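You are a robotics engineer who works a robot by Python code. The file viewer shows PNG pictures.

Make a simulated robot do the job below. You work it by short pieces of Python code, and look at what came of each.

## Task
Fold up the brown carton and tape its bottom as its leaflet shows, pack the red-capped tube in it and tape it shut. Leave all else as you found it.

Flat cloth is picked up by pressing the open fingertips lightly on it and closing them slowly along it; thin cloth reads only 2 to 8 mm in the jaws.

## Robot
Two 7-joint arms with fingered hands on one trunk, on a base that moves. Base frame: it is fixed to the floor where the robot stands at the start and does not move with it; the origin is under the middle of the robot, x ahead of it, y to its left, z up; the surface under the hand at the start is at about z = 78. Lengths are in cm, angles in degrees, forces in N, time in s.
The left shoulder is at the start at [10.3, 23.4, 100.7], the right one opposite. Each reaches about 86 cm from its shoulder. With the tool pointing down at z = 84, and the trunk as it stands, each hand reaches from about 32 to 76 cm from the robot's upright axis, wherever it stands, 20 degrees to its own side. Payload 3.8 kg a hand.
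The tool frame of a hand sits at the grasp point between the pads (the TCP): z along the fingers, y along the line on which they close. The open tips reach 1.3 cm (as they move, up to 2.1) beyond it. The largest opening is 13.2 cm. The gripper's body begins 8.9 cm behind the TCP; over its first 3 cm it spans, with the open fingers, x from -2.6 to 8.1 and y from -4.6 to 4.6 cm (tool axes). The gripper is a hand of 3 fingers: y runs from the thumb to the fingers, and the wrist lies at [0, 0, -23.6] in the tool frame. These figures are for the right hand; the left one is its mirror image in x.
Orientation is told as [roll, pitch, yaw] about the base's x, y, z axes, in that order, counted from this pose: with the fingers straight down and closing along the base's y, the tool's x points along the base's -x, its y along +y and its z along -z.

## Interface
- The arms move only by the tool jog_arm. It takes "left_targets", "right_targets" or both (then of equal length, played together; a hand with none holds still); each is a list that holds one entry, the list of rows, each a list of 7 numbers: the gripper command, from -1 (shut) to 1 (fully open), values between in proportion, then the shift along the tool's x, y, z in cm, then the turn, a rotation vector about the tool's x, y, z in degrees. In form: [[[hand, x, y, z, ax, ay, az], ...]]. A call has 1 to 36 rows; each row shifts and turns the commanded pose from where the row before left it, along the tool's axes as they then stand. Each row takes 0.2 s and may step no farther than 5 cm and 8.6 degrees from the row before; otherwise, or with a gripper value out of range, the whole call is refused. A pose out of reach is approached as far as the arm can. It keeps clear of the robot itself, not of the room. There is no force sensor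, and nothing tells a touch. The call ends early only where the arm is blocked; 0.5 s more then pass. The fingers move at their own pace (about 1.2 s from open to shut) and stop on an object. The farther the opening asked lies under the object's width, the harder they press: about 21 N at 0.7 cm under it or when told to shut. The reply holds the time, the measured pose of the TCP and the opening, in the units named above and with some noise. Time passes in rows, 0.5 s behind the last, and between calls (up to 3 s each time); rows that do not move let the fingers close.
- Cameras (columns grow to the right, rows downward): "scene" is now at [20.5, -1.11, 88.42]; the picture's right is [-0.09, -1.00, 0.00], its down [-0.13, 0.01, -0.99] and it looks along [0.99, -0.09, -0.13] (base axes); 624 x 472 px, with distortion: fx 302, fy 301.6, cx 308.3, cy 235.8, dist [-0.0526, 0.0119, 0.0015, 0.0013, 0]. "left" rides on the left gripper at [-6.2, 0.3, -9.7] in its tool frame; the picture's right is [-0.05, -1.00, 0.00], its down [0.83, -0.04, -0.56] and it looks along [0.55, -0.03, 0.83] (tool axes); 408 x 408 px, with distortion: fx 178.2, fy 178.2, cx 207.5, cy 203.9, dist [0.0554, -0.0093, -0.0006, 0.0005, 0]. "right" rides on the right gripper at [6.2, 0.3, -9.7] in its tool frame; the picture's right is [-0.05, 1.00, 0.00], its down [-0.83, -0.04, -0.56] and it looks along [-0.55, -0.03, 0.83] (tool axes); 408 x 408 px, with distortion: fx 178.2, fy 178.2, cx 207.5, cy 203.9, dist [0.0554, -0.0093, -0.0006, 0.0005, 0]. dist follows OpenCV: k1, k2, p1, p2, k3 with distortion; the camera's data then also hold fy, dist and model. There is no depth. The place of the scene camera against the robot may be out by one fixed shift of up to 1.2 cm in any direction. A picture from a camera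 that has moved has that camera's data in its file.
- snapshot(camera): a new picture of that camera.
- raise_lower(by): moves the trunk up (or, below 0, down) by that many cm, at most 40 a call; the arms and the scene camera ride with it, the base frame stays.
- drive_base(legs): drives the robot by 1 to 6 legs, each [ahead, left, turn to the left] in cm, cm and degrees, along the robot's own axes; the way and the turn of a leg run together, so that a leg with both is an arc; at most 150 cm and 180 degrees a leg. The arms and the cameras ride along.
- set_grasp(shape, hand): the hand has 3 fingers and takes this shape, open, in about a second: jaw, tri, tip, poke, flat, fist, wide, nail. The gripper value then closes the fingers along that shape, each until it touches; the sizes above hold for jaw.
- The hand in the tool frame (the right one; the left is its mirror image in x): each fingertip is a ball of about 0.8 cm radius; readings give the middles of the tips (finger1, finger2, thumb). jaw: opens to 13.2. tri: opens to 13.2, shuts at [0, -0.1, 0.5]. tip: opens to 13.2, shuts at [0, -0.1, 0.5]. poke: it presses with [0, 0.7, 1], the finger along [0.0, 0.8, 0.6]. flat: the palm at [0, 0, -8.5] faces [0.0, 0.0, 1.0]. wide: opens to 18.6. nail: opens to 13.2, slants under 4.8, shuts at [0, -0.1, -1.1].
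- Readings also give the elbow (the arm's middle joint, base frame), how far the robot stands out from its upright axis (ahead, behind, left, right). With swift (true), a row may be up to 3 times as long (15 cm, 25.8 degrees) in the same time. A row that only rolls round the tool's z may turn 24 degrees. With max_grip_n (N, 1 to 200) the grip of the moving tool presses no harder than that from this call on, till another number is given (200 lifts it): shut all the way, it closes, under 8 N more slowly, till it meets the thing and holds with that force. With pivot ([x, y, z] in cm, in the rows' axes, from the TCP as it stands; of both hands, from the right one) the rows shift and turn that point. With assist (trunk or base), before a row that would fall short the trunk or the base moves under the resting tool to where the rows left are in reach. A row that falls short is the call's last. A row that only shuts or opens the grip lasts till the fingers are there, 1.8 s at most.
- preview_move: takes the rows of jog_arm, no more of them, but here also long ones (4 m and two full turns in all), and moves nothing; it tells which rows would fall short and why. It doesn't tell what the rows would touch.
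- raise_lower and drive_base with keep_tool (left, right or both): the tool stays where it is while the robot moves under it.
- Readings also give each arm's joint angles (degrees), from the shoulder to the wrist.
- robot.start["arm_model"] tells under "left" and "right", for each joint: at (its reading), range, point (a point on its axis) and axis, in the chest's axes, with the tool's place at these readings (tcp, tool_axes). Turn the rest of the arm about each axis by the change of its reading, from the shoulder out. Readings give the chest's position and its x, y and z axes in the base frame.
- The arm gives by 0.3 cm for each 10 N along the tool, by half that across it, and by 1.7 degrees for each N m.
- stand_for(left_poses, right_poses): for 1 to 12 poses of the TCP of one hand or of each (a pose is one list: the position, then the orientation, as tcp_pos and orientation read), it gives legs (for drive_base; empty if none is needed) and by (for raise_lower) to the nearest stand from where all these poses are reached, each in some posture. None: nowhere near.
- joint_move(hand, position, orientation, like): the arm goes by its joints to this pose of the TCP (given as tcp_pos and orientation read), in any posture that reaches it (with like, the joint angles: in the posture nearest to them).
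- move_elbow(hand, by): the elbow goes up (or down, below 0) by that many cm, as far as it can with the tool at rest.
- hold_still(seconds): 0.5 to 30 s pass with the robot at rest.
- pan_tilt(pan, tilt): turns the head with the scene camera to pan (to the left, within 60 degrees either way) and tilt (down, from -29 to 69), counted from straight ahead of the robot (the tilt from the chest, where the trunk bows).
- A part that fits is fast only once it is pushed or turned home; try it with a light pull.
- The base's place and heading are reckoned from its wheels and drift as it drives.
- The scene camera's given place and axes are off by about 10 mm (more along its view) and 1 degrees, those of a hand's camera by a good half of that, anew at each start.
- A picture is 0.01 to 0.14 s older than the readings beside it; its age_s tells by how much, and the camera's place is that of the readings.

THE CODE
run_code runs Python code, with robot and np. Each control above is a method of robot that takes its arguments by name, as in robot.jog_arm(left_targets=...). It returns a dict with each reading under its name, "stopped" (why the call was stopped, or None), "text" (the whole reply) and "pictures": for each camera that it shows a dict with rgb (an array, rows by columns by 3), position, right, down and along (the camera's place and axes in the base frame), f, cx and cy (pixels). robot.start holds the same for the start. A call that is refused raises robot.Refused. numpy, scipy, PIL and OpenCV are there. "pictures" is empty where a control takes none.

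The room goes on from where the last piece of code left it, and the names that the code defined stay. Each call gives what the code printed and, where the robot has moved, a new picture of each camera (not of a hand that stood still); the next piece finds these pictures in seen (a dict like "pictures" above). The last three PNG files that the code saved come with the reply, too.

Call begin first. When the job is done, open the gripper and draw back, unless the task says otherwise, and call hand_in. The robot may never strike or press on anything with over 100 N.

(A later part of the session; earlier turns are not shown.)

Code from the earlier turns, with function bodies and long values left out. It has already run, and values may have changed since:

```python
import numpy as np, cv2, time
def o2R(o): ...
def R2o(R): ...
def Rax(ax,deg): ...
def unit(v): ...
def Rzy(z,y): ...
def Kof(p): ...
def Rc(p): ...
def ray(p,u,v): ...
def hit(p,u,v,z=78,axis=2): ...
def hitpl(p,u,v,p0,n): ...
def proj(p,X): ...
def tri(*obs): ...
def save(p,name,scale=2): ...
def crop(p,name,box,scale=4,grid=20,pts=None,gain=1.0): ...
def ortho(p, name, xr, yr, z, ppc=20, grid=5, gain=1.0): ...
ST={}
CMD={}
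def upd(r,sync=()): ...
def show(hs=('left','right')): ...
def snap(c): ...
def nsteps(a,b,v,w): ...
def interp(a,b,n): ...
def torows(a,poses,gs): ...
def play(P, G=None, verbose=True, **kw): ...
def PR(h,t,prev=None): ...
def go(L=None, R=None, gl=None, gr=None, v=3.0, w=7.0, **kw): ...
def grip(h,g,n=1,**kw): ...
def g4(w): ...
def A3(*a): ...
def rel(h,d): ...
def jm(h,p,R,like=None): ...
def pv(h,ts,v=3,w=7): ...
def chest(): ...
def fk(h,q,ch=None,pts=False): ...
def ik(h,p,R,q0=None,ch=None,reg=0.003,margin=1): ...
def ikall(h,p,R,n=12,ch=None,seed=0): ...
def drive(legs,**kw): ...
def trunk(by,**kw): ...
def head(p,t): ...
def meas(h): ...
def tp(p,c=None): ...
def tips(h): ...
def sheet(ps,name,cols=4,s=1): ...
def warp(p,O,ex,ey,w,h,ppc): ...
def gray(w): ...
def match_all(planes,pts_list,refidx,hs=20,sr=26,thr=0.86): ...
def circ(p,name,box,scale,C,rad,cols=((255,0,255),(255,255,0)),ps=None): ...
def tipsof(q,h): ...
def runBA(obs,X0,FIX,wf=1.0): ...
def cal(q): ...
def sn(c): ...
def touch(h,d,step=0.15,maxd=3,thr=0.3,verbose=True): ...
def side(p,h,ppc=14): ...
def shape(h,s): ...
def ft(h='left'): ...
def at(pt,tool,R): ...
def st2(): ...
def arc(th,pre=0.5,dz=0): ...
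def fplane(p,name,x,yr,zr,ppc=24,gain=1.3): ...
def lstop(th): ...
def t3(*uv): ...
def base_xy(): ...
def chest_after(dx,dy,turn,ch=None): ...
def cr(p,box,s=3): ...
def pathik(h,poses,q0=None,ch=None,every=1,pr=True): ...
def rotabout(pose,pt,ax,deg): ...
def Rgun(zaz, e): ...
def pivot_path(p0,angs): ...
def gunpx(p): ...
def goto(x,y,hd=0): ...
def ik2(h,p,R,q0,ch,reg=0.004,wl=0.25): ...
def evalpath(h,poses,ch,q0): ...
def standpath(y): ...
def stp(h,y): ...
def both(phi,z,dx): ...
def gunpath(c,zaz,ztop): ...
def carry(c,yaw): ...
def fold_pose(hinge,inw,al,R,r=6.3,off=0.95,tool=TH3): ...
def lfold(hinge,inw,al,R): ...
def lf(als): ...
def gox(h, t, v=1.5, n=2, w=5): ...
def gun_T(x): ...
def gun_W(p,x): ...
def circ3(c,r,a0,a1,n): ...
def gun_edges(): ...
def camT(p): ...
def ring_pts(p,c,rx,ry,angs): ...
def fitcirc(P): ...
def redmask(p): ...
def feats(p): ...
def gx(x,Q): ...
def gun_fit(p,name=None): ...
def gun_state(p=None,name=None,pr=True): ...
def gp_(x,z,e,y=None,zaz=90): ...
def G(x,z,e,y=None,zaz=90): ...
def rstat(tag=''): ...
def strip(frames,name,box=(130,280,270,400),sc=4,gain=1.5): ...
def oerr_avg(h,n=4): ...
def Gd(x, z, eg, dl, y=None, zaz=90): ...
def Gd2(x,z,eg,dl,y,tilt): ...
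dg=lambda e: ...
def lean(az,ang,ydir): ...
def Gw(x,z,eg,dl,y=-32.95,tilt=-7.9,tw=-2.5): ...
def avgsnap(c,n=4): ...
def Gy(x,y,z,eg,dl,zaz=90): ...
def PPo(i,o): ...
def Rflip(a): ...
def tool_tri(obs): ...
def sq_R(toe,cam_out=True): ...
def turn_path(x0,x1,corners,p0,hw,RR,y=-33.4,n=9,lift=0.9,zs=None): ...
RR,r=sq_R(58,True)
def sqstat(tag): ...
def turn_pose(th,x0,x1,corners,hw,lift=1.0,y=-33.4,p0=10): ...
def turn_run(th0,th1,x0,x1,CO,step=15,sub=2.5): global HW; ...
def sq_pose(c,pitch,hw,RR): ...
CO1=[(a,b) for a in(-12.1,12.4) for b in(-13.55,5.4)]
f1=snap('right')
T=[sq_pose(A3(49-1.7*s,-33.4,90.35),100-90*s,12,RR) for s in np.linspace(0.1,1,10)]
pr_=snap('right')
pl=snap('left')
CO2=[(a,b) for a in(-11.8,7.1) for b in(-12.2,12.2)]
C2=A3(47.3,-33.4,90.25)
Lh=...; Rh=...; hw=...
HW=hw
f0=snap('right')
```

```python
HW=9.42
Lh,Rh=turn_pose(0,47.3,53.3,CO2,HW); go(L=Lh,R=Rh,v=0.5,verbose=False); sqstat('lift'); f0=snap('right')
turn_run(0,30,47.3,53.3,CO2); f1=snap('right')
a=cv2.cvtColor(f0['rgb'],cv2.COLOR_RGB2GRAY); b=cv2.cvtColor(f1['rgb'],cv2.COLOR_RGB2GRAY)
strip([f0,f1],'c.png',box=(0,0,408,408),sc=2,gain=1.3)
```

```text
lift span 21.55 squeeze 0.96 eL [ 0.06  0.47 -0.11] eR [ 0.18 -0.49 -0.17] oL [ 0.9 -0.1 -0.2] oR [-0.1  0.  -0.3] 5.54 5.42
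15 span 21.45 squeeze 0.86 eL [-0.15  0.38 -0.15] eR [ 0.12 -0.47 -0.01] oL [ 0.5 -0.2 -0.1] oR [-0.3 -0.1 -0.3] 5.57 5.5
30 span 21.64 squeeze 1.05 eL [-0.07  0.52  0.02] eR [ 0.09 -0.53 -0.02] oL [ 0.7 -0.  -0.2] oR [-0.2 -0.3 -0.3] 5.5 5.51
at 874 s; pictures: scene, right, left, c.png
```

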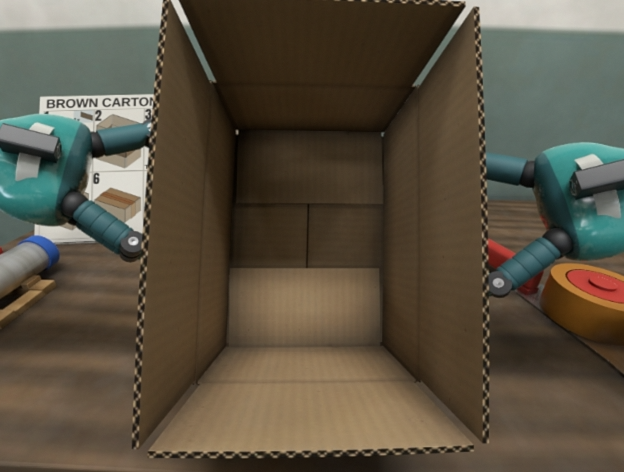

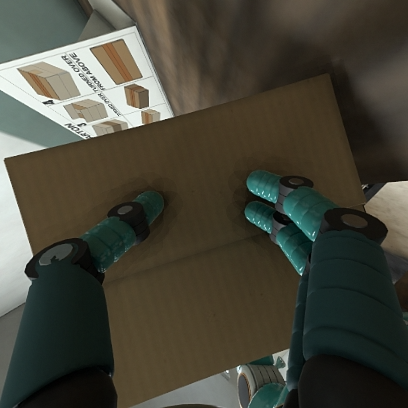

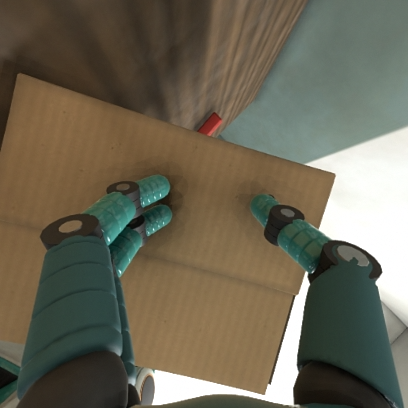

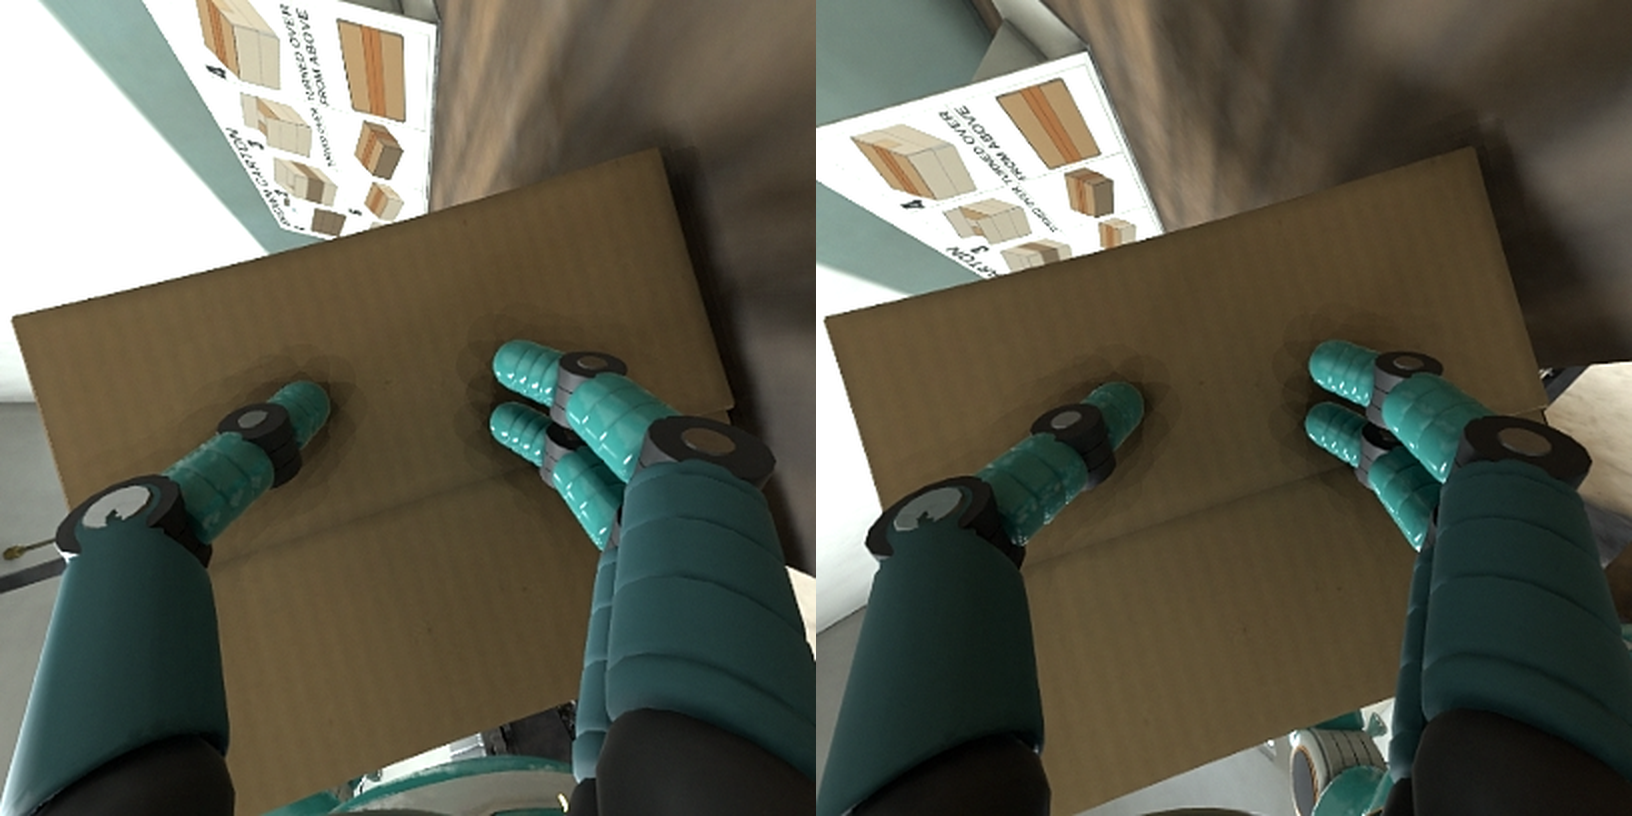

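```python
turn_run(30,90,47.3,53.3,CO2); show()
ps=snap('scene'); crop(ps,'a.png',(60,130,560,472),2.5,grid=0)
```

```text
45 span 21.73 squeeze 1.14 eL [-0.04  0.5  -0.  ] eR [ 0.2  -0.64 -0.06] oL [ 0.5 -0.  -0.4] oR [-0.  -0.4 -0.2] 5.51 5.51
60 span 21.63 squeeze 1.04 eL [-0.03  0.55  0.1 ] eR [ 0.22 -0.49 -0.13] oL [ 0.3 -0.2 -0.4] oR [-0.4 -0.4 -0.1] 5.51 5.51
75 span 21.65 squeeze 1.06 eL [-0.08  0.62  0.18] eR [ 0.04 -0.44 -0.27] oL [ 0.4 -0.1 -0.3] oR [-0.3 -0.3 -0.1] 5.53 5.55
90 span 21.62 squeeze 1.03 eL [-0.05  0.45  0.14] eR [ 0.05 -0.58 -0.09] oL [ 0.2 -0.   0.1] oR [ 0.1 -0.1 -0.1] 5.52 5.53
L p [ 56.45 -22.49  84.78] z [-0.11 -0.85 -0.52] y [-0.97 -0.02  0.24] w 5.52 err [-0.05  0.45  0.14] [ 0.2 -0.   0.1] q [62.8, 42.6, -54.7, 54.7, -49.4, 71.5, 11.8]
R p [ 53.27 -44.11  85.87] z [-0.19  0.85 -0.5 ] y [-0.97 -0.07  0.24] w 5.53 err [ 0.05 -0.58 -0.09] [ 0.1 -0.1 -0.1] q [60.3, 44.8, -51.8, 61.4, -51.0, 74.7, 12.3]
at 881 s; pictures: scene, right, left, a.png
```

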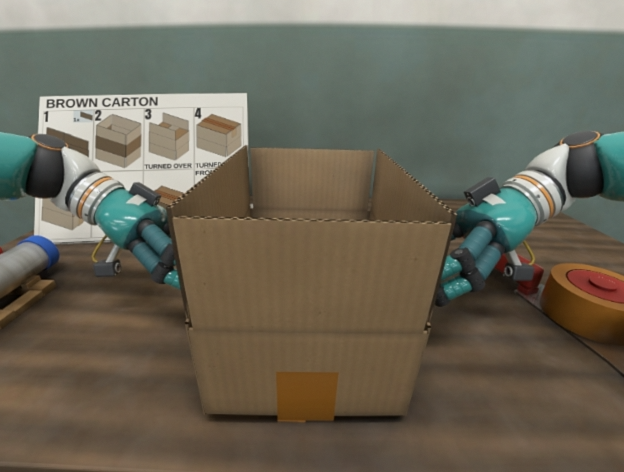

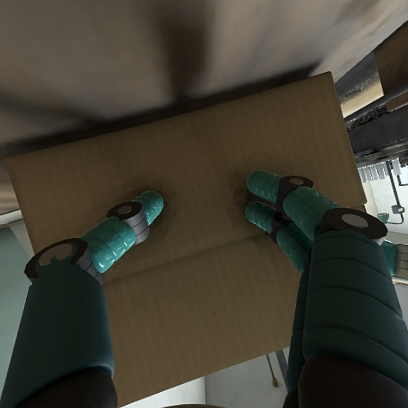

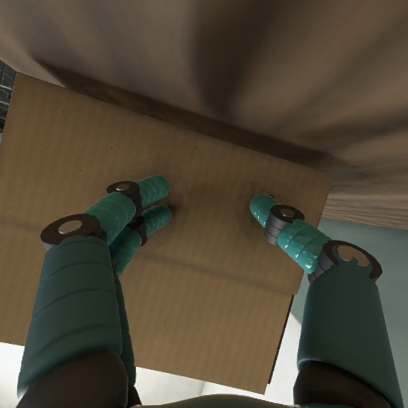

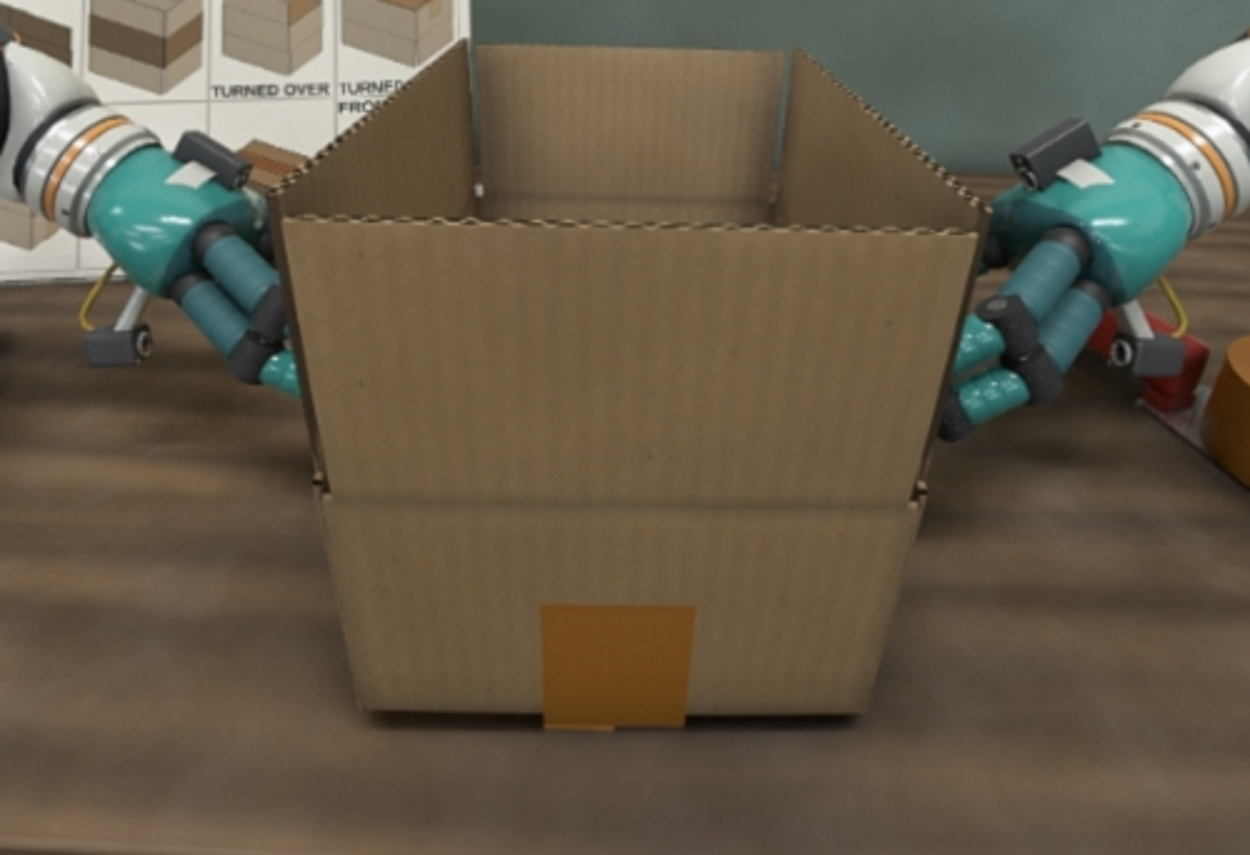

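```python
for z in (85.7,85.4,85.2):
    Lh,Rh=sq_pose(A3(53.3,-33.4,z),100,HW,RR); go(L=Lh,R=Rh,v=0.3,verbose=False); sqstat(z)
Lh,Rh=sq_pose(A3(53.3,-33.4,85.2),100,10.2,RR); go(L=Lh,R=Rh,v=0.3,verbose=False)
T=[sq_pose(A3(53.3,-33.4,86),100,12,RR),sq_pose(A3(52,-33.4,94),90,14,RR),sq_pose(A3(50,-33.4,104),80,16,RR)]
go(L=[t[0] for t in T],R=[t[1] for t in T],v=2,w=4)
head(25,28); ps=snap('scene'); crop(ps,'a.png',(0,0,624,472),2,grid=0)
```

```text
85.7 span 21.63 squeeze 1.04 eL [0.05 0.48 0.02] eR [ 0.07 -0.56 -0.05] oL [ 0.1 -0.  -0.1] oR [-0.  -0.1 -0. ] 5.54 5.63
85.4 span 21.71 squeeze 1.12 eL [-0.2   0.62  0.02] eR [ 0.22 -0.5  -0.03] oL [ 0.2 -0.1 -0.1] oR [-0.1 -0.1 -0.1] 5.52 5.52
85.2 span 21.63 squeeze 1.04 eL [-0.04  0.48 -0.02] eR [ 0.09 -0.55 -0.07] oL [ 0.2 -0.1  0. ] oR [-0.1 -0.1 -0.1] 5.54 5.46
L p [ 53.46 -16.25 103.67] z [ 0.08 -0.85 -0.52] y [-0.99 -0.03 -0.11] w 5.52 err [-0.07  0.11 -0.  ] [0.1 0.  0.5] q [61.5, 69.9, -42.7, 90.3, -47.5, 63.3, 18.6]
R p [ 50.14 -50.25 103.78] z [-0.01  0.84 -0.54] y [-0.99 -0.08 -0.11] w 5.46 err [ 0.15 -0.13 -0.01] [-0.  -0.2  0.1] q [58.2, 70.7, -38.6, 94.1, -47.8, 67.8, 17.2]
at 888 s; pictures: scene, right, left, a.png
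```

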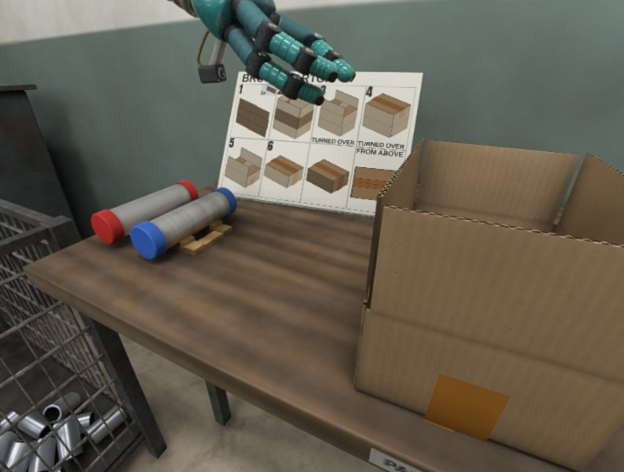

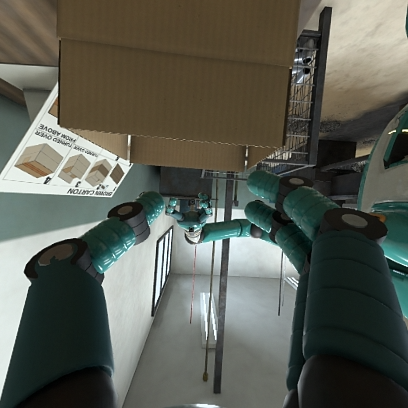

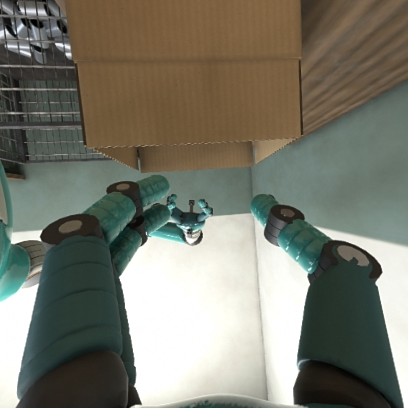

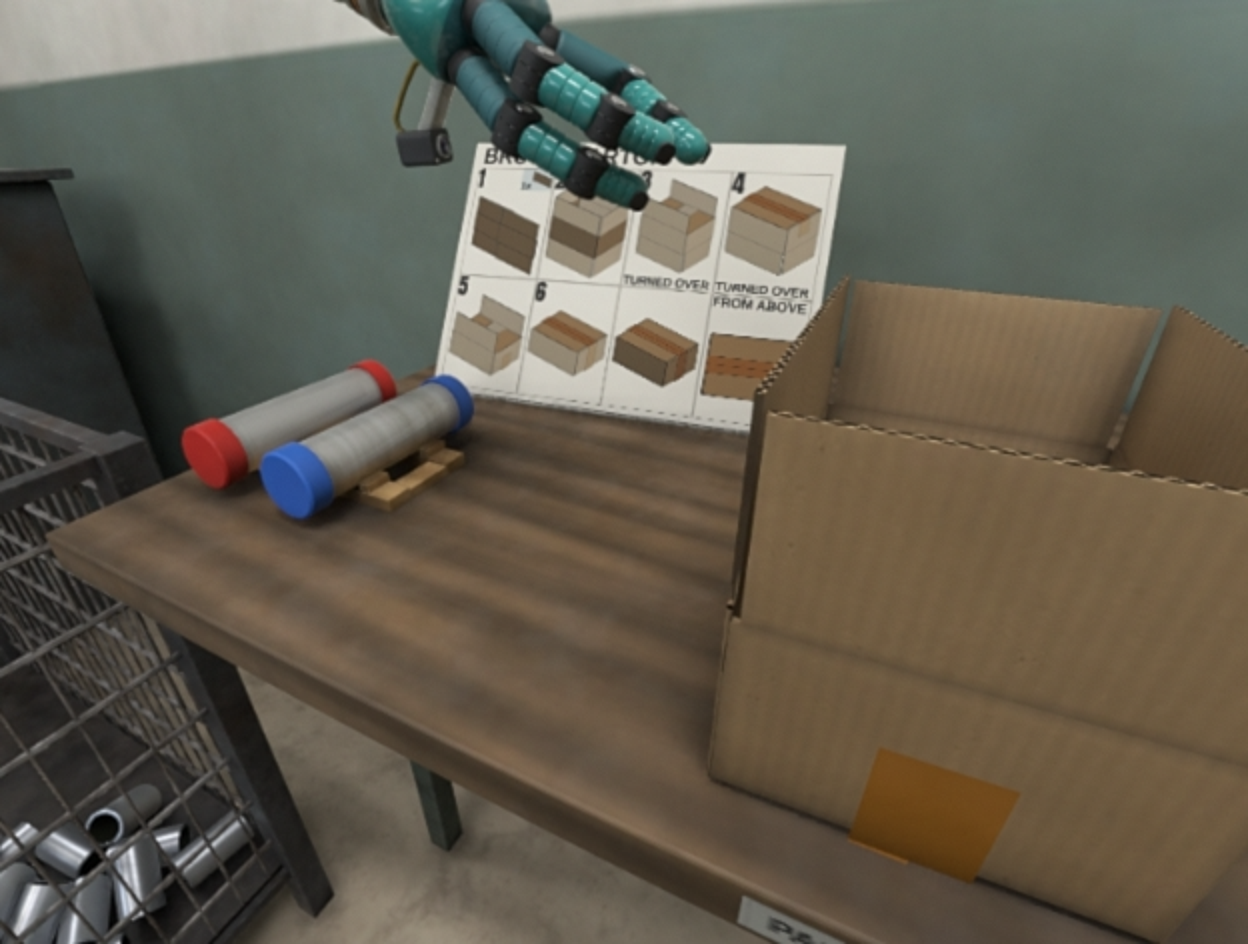

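```python
go(R=(A3(44,-68,106),Rzy(unit(A3(0.1,0.4,-0.9)),A3(-1,0,0))),L=(A3(48,-6,106),Rzy(unit(A3(0.1,-0.3,-0.95)),A3(-0.7,0.7,0))),v=3,w=6)
goto(9,-22,0); head(35,35)
RLd=o2R([0,0,0]); print(RLd)
t=(A3(55,18,99),RLd); pv('left',[t]); go(L=t,gl=g4(9),v=3,w=6)
pl=avgsnap('left',2); ps=avgsnap('scene',2)
ortho(pl,'b.png',(42,72),(2,28),82.3,ppc=30,grid=2); crop(ps,'a.png',(120,100,460,330),3.5,grid=20)
```

```text
L p [ 48.04  -5.91 106.09] z [ 0.1  -0.3  -0.95] y [-0.71  0.64 -0.28] w 5.52 err [0.04 0.09 0.09] [0.1 0.2 0.4] q [75.2, 82.4, -45.7, 104.8, -72.2, 86.5, -0.8]
R p [ 43.94 -68.18 105.79] z [ 0.11  0.4  -0.91] y [-0.99  0.05 -0.1 ] w 5.46 err [-0.06 -0.18 -0.21] [ 0.  -0.2 -0.3] q [58.4, 98.9, -38.0, 104.8, -58.2, 78.8, 26.0]
None [] [6.4, -23.04, -5.9] [51.2, 28.0, 58.4, 61.6]
(array([  8.81, -22.23,   0.  ]), 0.1999999999999993)
[[-1.  0.  0.]
 [ 0.  1.  0.]
 [ 0.  0. -1.]]
every row is in reach
left fingertips at the last pose, as now bent (base frame): [[58.2, 15.4, 98.4], [55.8, 15.7, 98.3], [56.2, 8.4, 98.5]]
L p [55.03 18.18 98.94] z [ 0.  0. -1.] y [-0.01  1.    0.  ] w 8.67 err [ 0.03  0.18 -0.06] [0.  0.  0.4] q [69.6, 82.9, -50.3, 95.5, -86.0, 94.2, -60.1]
at 896 s; pictures: scene, right, left, b.png, a.png
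```

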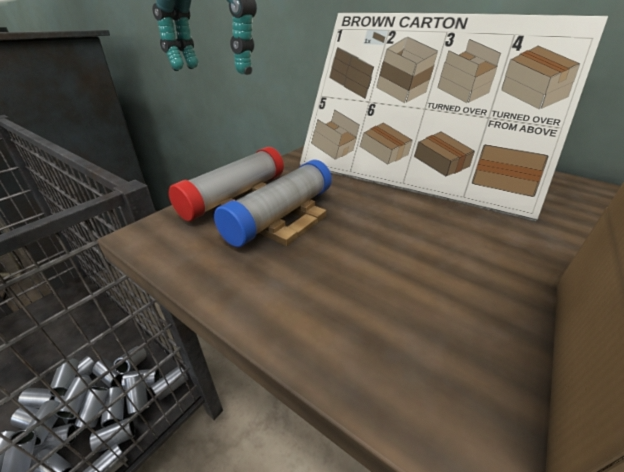

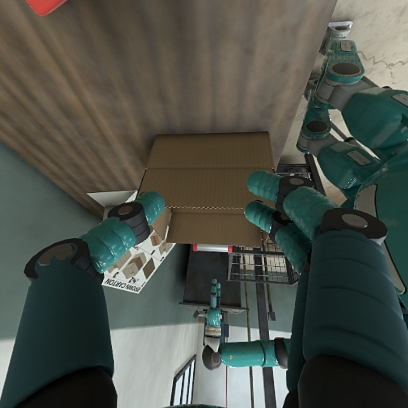

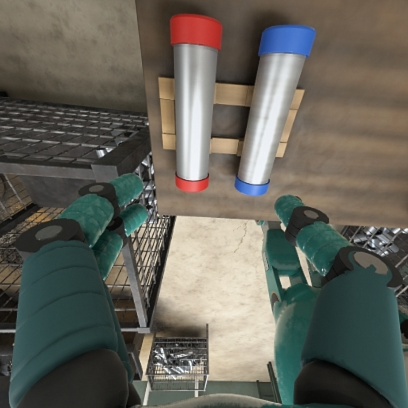

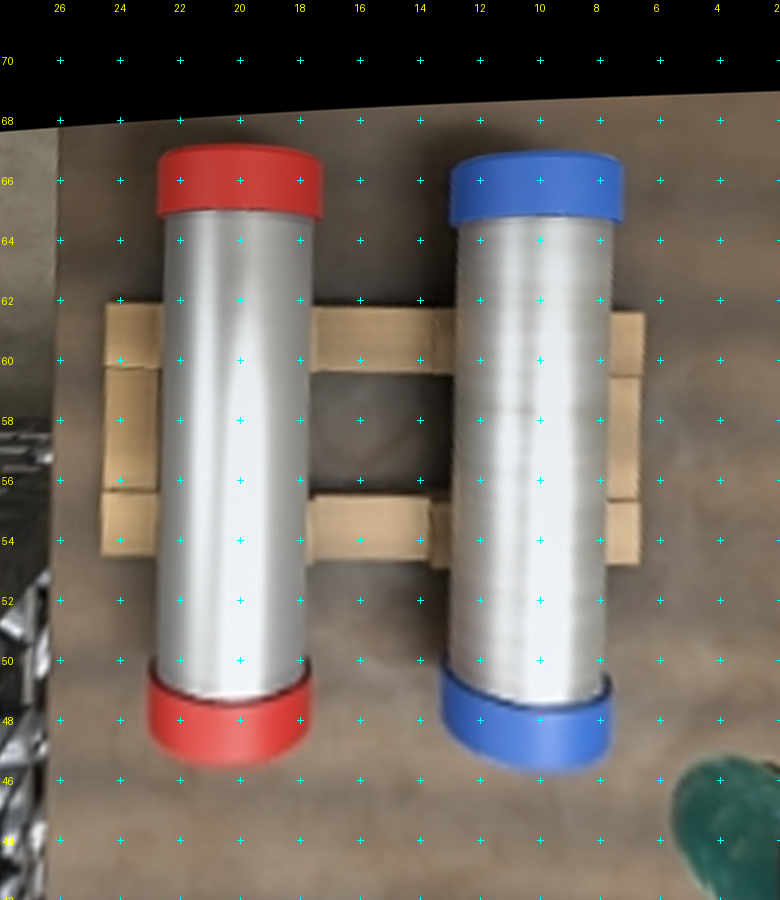

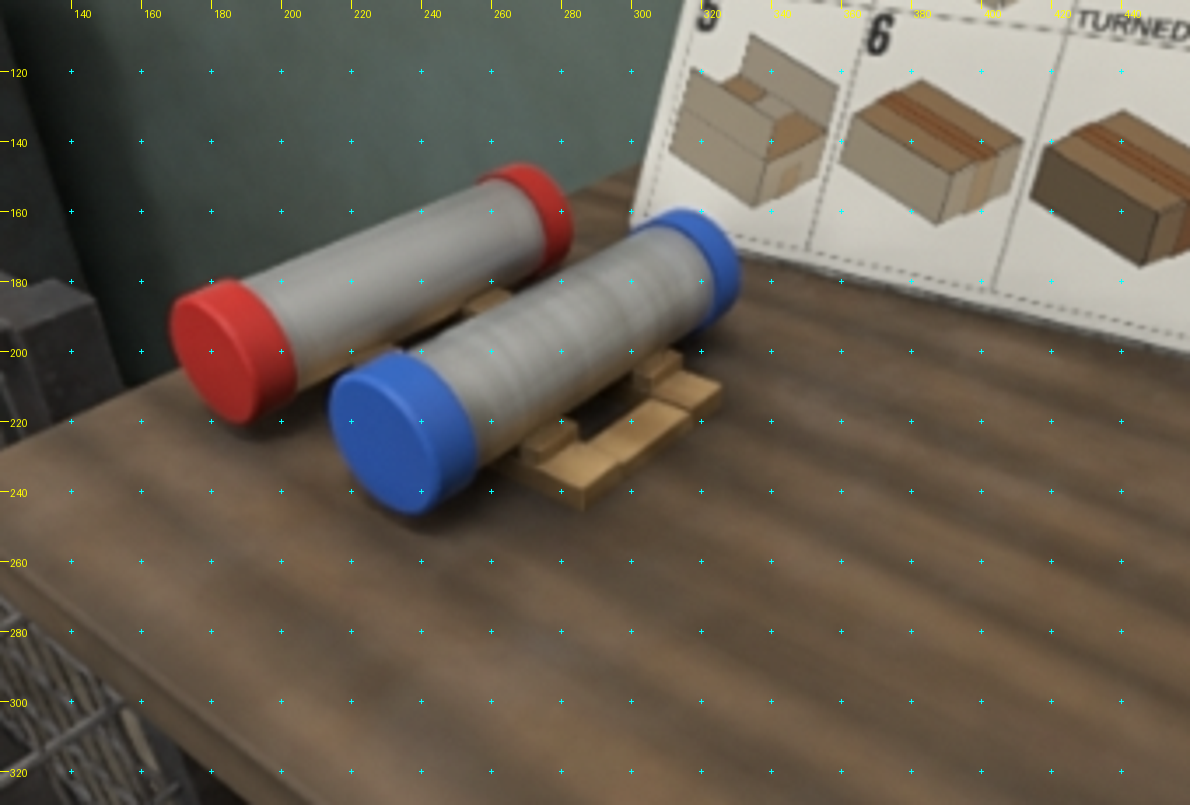

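```python
print('near cap face',hit(ps,181.5,203,z=20.35,axis=1),hit(ps,181.5,203,z=47.6,axis=0),'blue',hit(ps,228.5,226,z=10.5,axis=1))
print('ends',hit(pl,197,14,z=85),hit(pl,192,191,z=85))
TUBE0=dict(pl=pl,ps=ps)
Rg_=Rax([0,0,1],-1.0)@RLd
go(L=(A3(57.2,20.17,89),Rg_),gl=g4(6.8),v=2); gox('left',(A3(57.2,20.17,86.5),Rg_)); ft('left')
pl=avgsnap('left',2); ps=avgsnap('scene',2); crop(pl,'b.png',(0,0,408,408),2.5,grid=0,pts=[A3(x,20.17,82.2) for x in(48,57.2,62)]); crop(ps,'a.png',(140,80,380,260),4.5,grid=0)
```

```text
near cap face [48.   20.35 81.59] [47.6  19.64 82.  ] blue [47.78 10.5  81.67]
ends [66.65 19.79 85.  ] [48.12 20.13 85.  ]
L p [57.16 20.19 88.77] z [-0. -0. -1.] y [ 0.01  1.   -0.  ] w 6.74 err [-0.04  0.02 -0.23] [-0.2  0.1  0.4] q [62.1, 76.6, -54.0, 87.0, -92.6, 84.2, -66.9]
L p [57.19 20.07 86.47] z [-0.   -0.01 -1.  ] y [ 0.03  1.   -0.01] w 6.75 err [-0.01 -0.07 -0.17] [-0.4  0.   0. ] q [60.4, 75.2, -54.8, 86.0, -94.0, 81.8, -68.1]
899.4 6.75 [[-1.21, 4.3, 0.52], [1.26, 4.22, 0.53], [-0.04, -4.28, 0.28]]
at 899 s; pictures: scene, left, b.png, a.png
```

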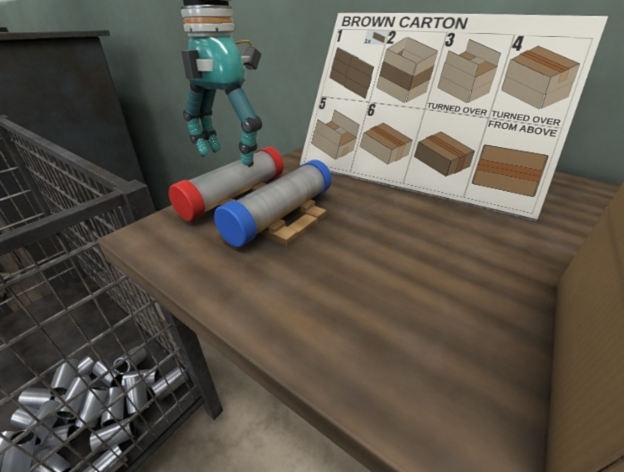

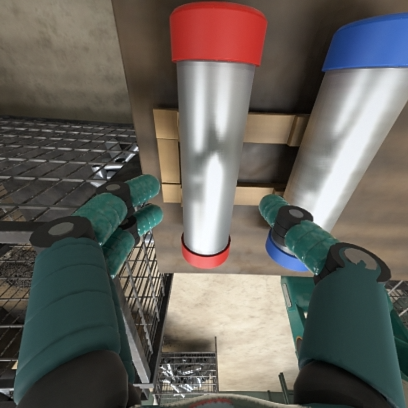

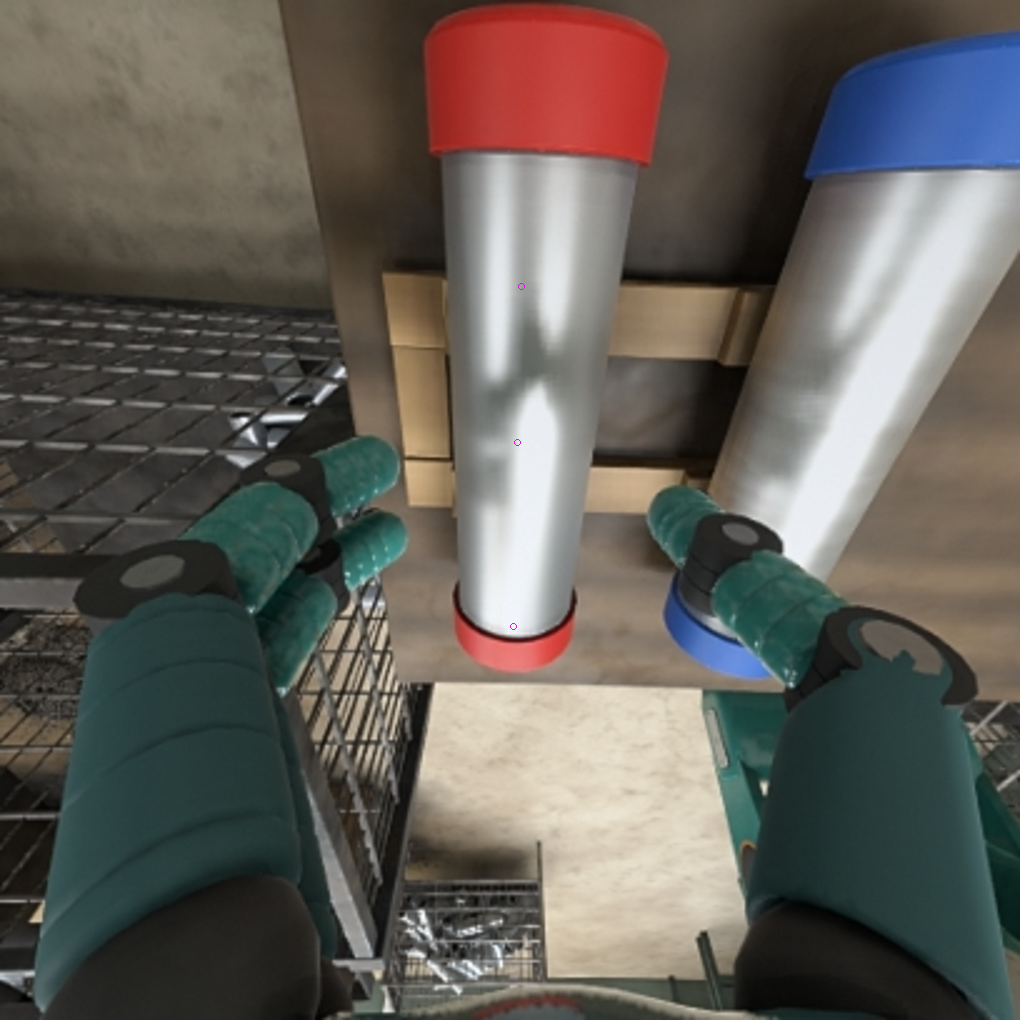

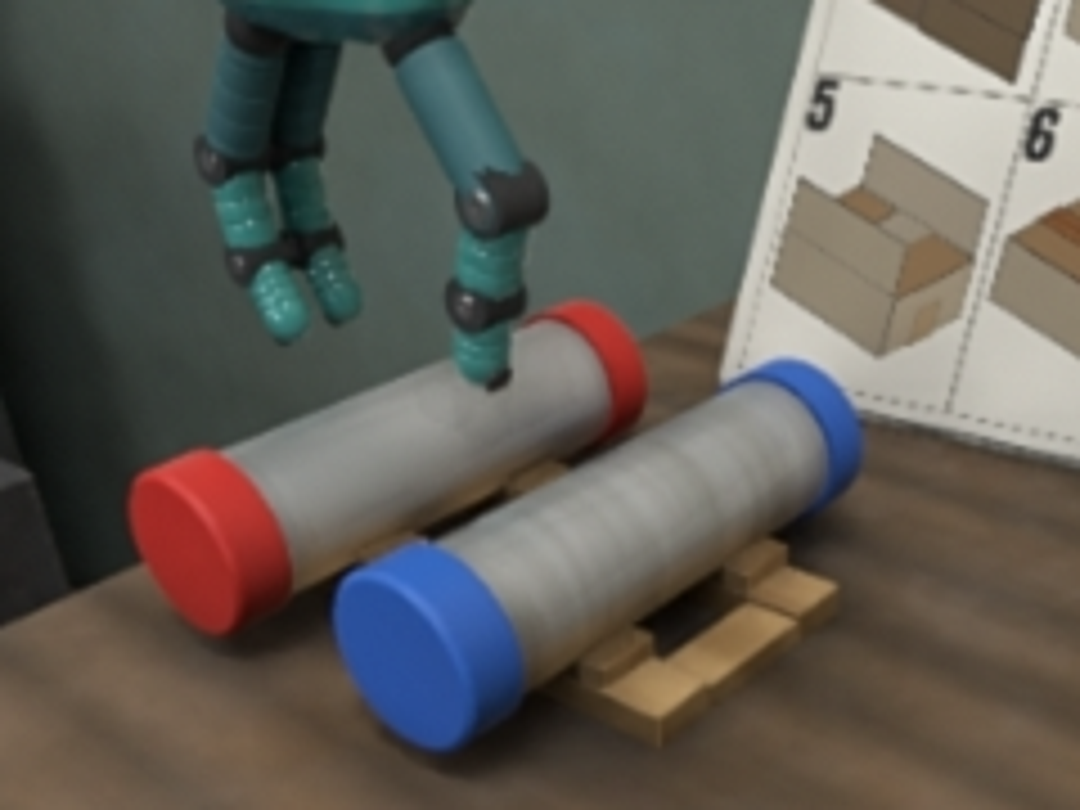

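```python
go(L=(A3(57.25,19.9,83.2),Rg_),v=1.2,verbose=False); gox('left',(A3(57.25,19.9,82.0),Rg_))
grip('left',-1); upd(robot.hold_still(seconds=1.0)); ft('left'); show(['left'])
f0=snap('left')
go(L=rel('left',A3(0,0,1.0)),v=0.4,verbose=False); go(L=rel('left',A3(0,0,3.0)),v=1.0); upd(robot.hold_still(seconds=1.0)); ft('left')
f1=snap('left'); strip([f0,f1],'b.png',box=(0,0,408,408),sc=2,gain=1.0)
ps=snap('scene'); crop(ps,'a.png',(140,80,380,260),4.5,grid=0)
```

```text
L p [57.19 19.98 82.02] z [-0. -0. -1.] y [ 0.02  1.   -0.  ] w 6.71 err [-0.03 -0.   -0.19] [-0.2 -0.2 -0.1] q [57.7, 71.9, -56.4, 83.3, -96.7, 77.7, -68.1]
L p [57.34 20.03 82.01] z [-0. -0. -1.] y [ 0.02  1.   -0.  ] w 4.37 err [ 0.11  0.04 -0.2 ] [-0.1 -0.2 -0.1] q [57.6, 71.9, -56.4, 83.3, -96.7, 77.6, -68.1]
904.7 4.36 [[-1.23, 3.06, 0.51], [1.24, 3.14, 0.48], [-0.1, -2.91, 0.38]]
L p [57.34 20.02 82.  ] z [-0. -0. -1.] y [ 0.02  1.   -0.  ] w 4.36 err [ 0.12  0.03 -0.21] [-0.1 -0.2 -0.1] q [57.6, 71.9, -56.4, 83.3, -96.8, 77.6, -68.1]
L p [57.38 20.04 86.07] z [-0. -0. -1.] y [ 0.02  1.   -0.  ] w 4.33 err [ 0.15  0.06 -0.14] [-0.2 -0.1 -0.1] q [60.2, 74.7, -54.8, 85.9, -94.4, 81.7, -67.4]
907.9 4.33 [[-1.23, 3.06, 0.51], [1.24, 3.14, 0.48], [-0.1, -2.91, 0.38]]
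at 908 s; pictures: scene, left, b.png, a.png
```

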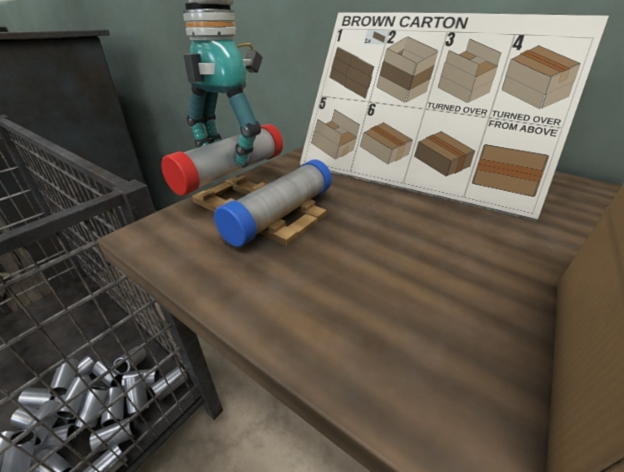

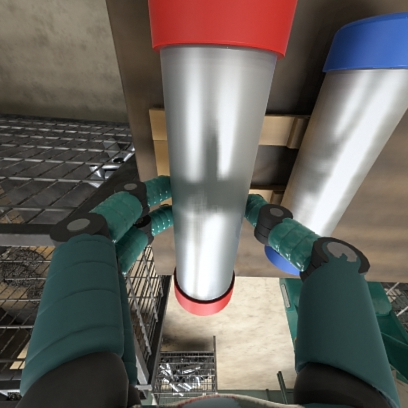

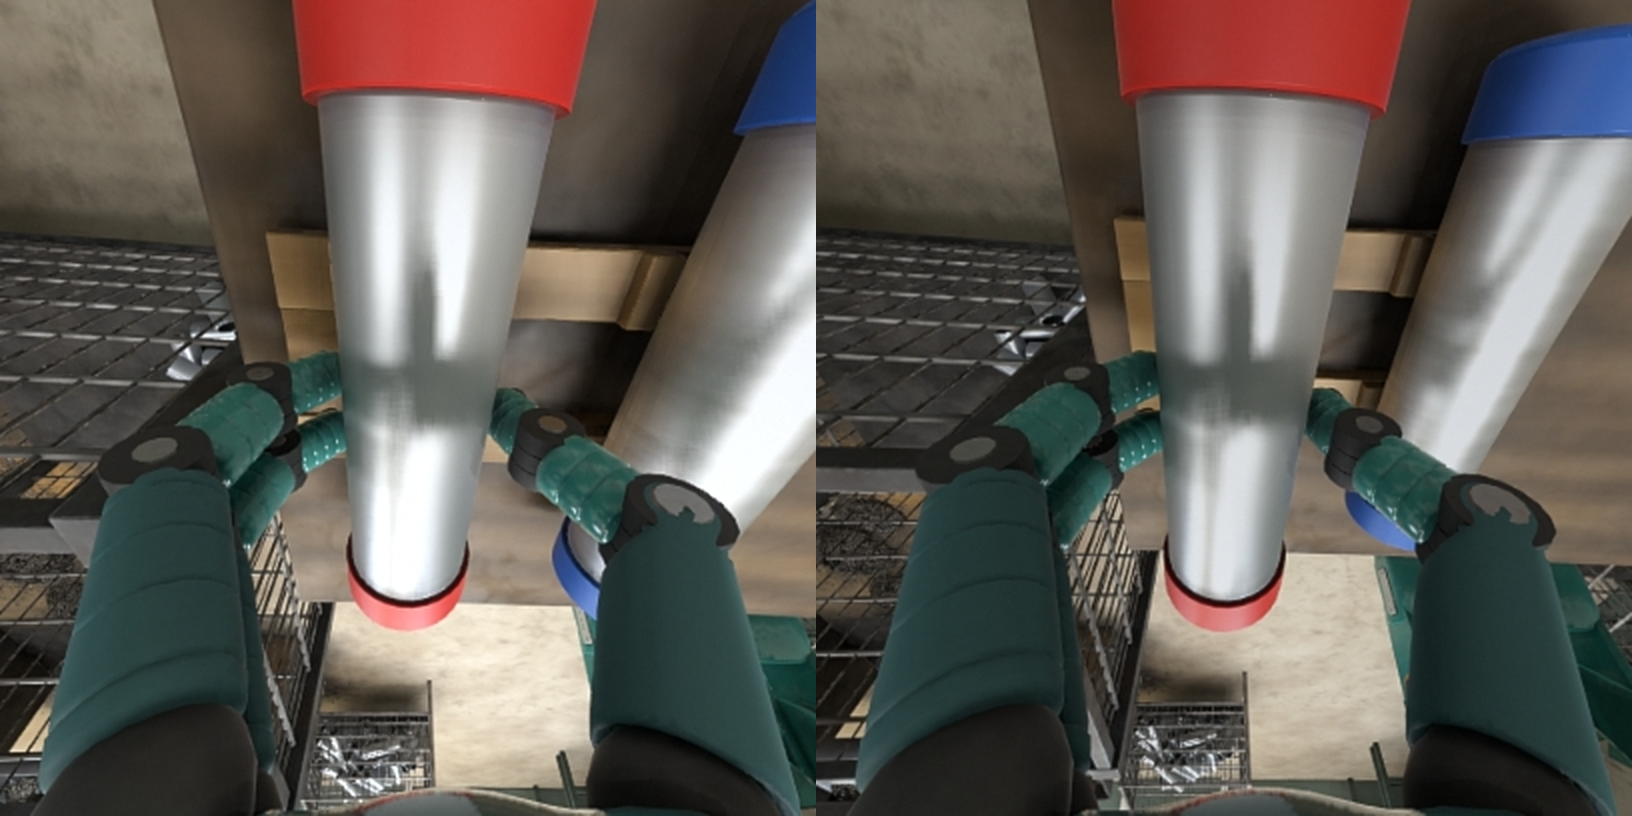

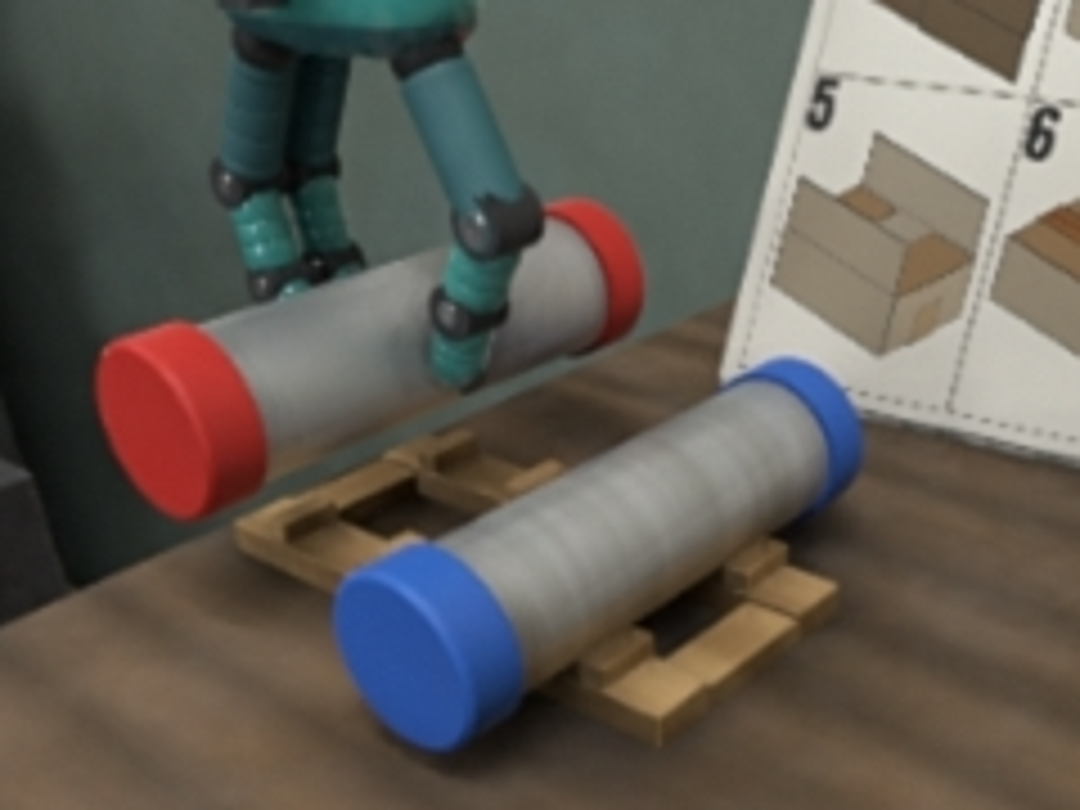

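```python
T=[(A3(56.5,19,96),Rg_),(A3(53.5,-8,103.5),Rg_),(A3(53.3,-33.4,103.5),Rg_),(A3(53.3,-33.4,82),Rg_)]
pv('left',T)
go(L=T[:3],v=2,w=4); head(-20,30); ft('left')
pl=avgsnap('left',2); ps=avgsnap('scene',2)
ortho(pl,'b.png',(38,70),(-46,-20),96.9,ppc=28,grid=2); crop(ps,'a.png',(60,0,560,472),2,grid=0)
```

```text
every row is in reach
left fingertips at the last pose, as now bent (base frame): [[51.1, -36.0, 81.4], [48.8, -35.7, 81.4], [49.2, -41.8, 81.5]]
L p [ 53.47 -33.34 103.32] z [ 0.  0. -1.] y [0.01 1.   0.  ] w 4.32 err [ 0.17  0.06 -0.18] [0.  0.  0.2] q [106.7, 14.7, -64.5, 69.4, -88.5, 99.3, -13.7]
916.8 4.32 [[-1.23, 3.06, 0.51], [1.24, 3.14, 0.48], [-0.1, -2.91, 0.38]]
at 917 s; pictures: scene, left, b.png, a.png
```

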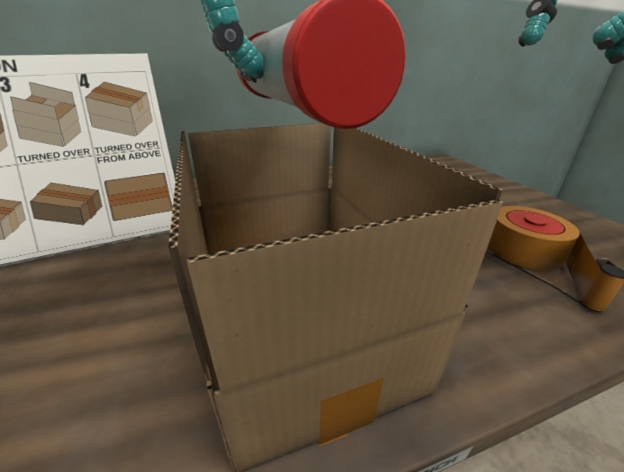

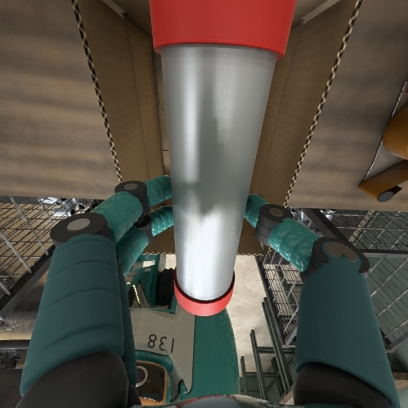

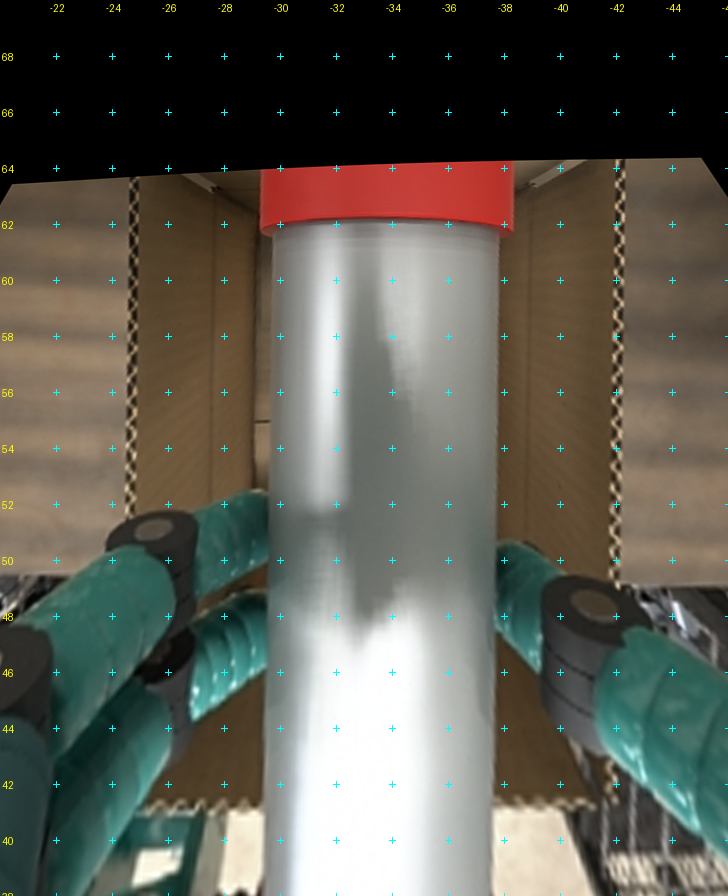

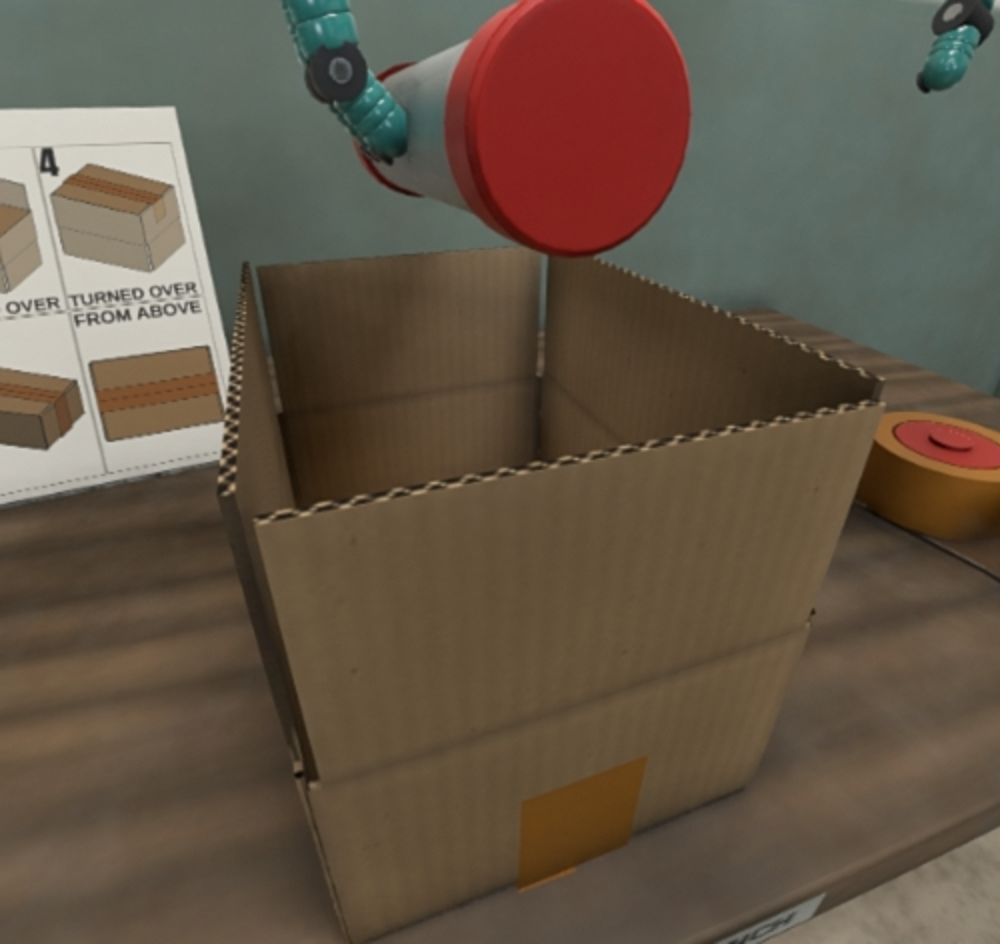

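```python
Rg2=Rax([0,0,1],-0.6)@RLd
go(L=(A3(53.2,-33.4,96),Rg2),v=1.5,verbose=False); st2()
go(L=(A3(53.2,-33.4,88),Rg2),v=1.5,verbose=False); st2()
go(L=(A3(53.2,-33.4,83),Rg2),v=1.2,verbose=False); st2()
for i in range(12):
    go(L=rel('left',A3(0,0,-0.15)),verbose=False); P,R=meas('left'); e=P-CMD['left'][0]; print(CMD['left'][0][2].round(2),P[2].round(2),e.round(2))
    if e[2]>0.12: break
pl=snap('left'); crop(pl,'b.png',(0,0,408,408),2,grid=0,gain=1.3)
```

```text
l thumb [ 53.43 -36.26  95.37] err [ 0.16  0.05 -0.25] [-0.1  0.1  0.2] 4.32  r thumb [ 54.18 -56.88 105.88] err [ 0.04 -0.05 -0.02] [0. 0. 0.] 5.46
  l thumb [ 53.38 -36.38  87.57] err [ 0.1  -0.07 -0.05] [-0.1  0.1  0.2] 4.32  r thumb [ 54.18 -56.88 105.88] err [ 0.04 -0.05 -0.02] [0. 0. 0.] 5.46
  l thumb [ 53.4  -36.28  82.66] err [0.12 0.03 0.04] [-0.1  0.1  0.2] 4.32  r thumb [ 54.18 -56.88 105.88] err [ 0.04 -0.05 -0.02] [0. 0. 0.] 5.46
82.85 82.84 [ 0.16  0.09 -0.01]
82.7 82.74 [0.09 0.13 0.04]
82.55 82.5 [ 0.14  0.11 -0.05]
82.4 82.48 [0.06 0.12 0.08]
82.25 82.1 [ 0.07  0.03 -0.15]
82.1 82.14 [-0.01  0.01  0.04]
81.95 81.94 [ 0.06  0.06 -0.01]
81.8 81.93 [0.08 0.05 0.13]
at 926 s; pictures: scene, left, b.png
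```

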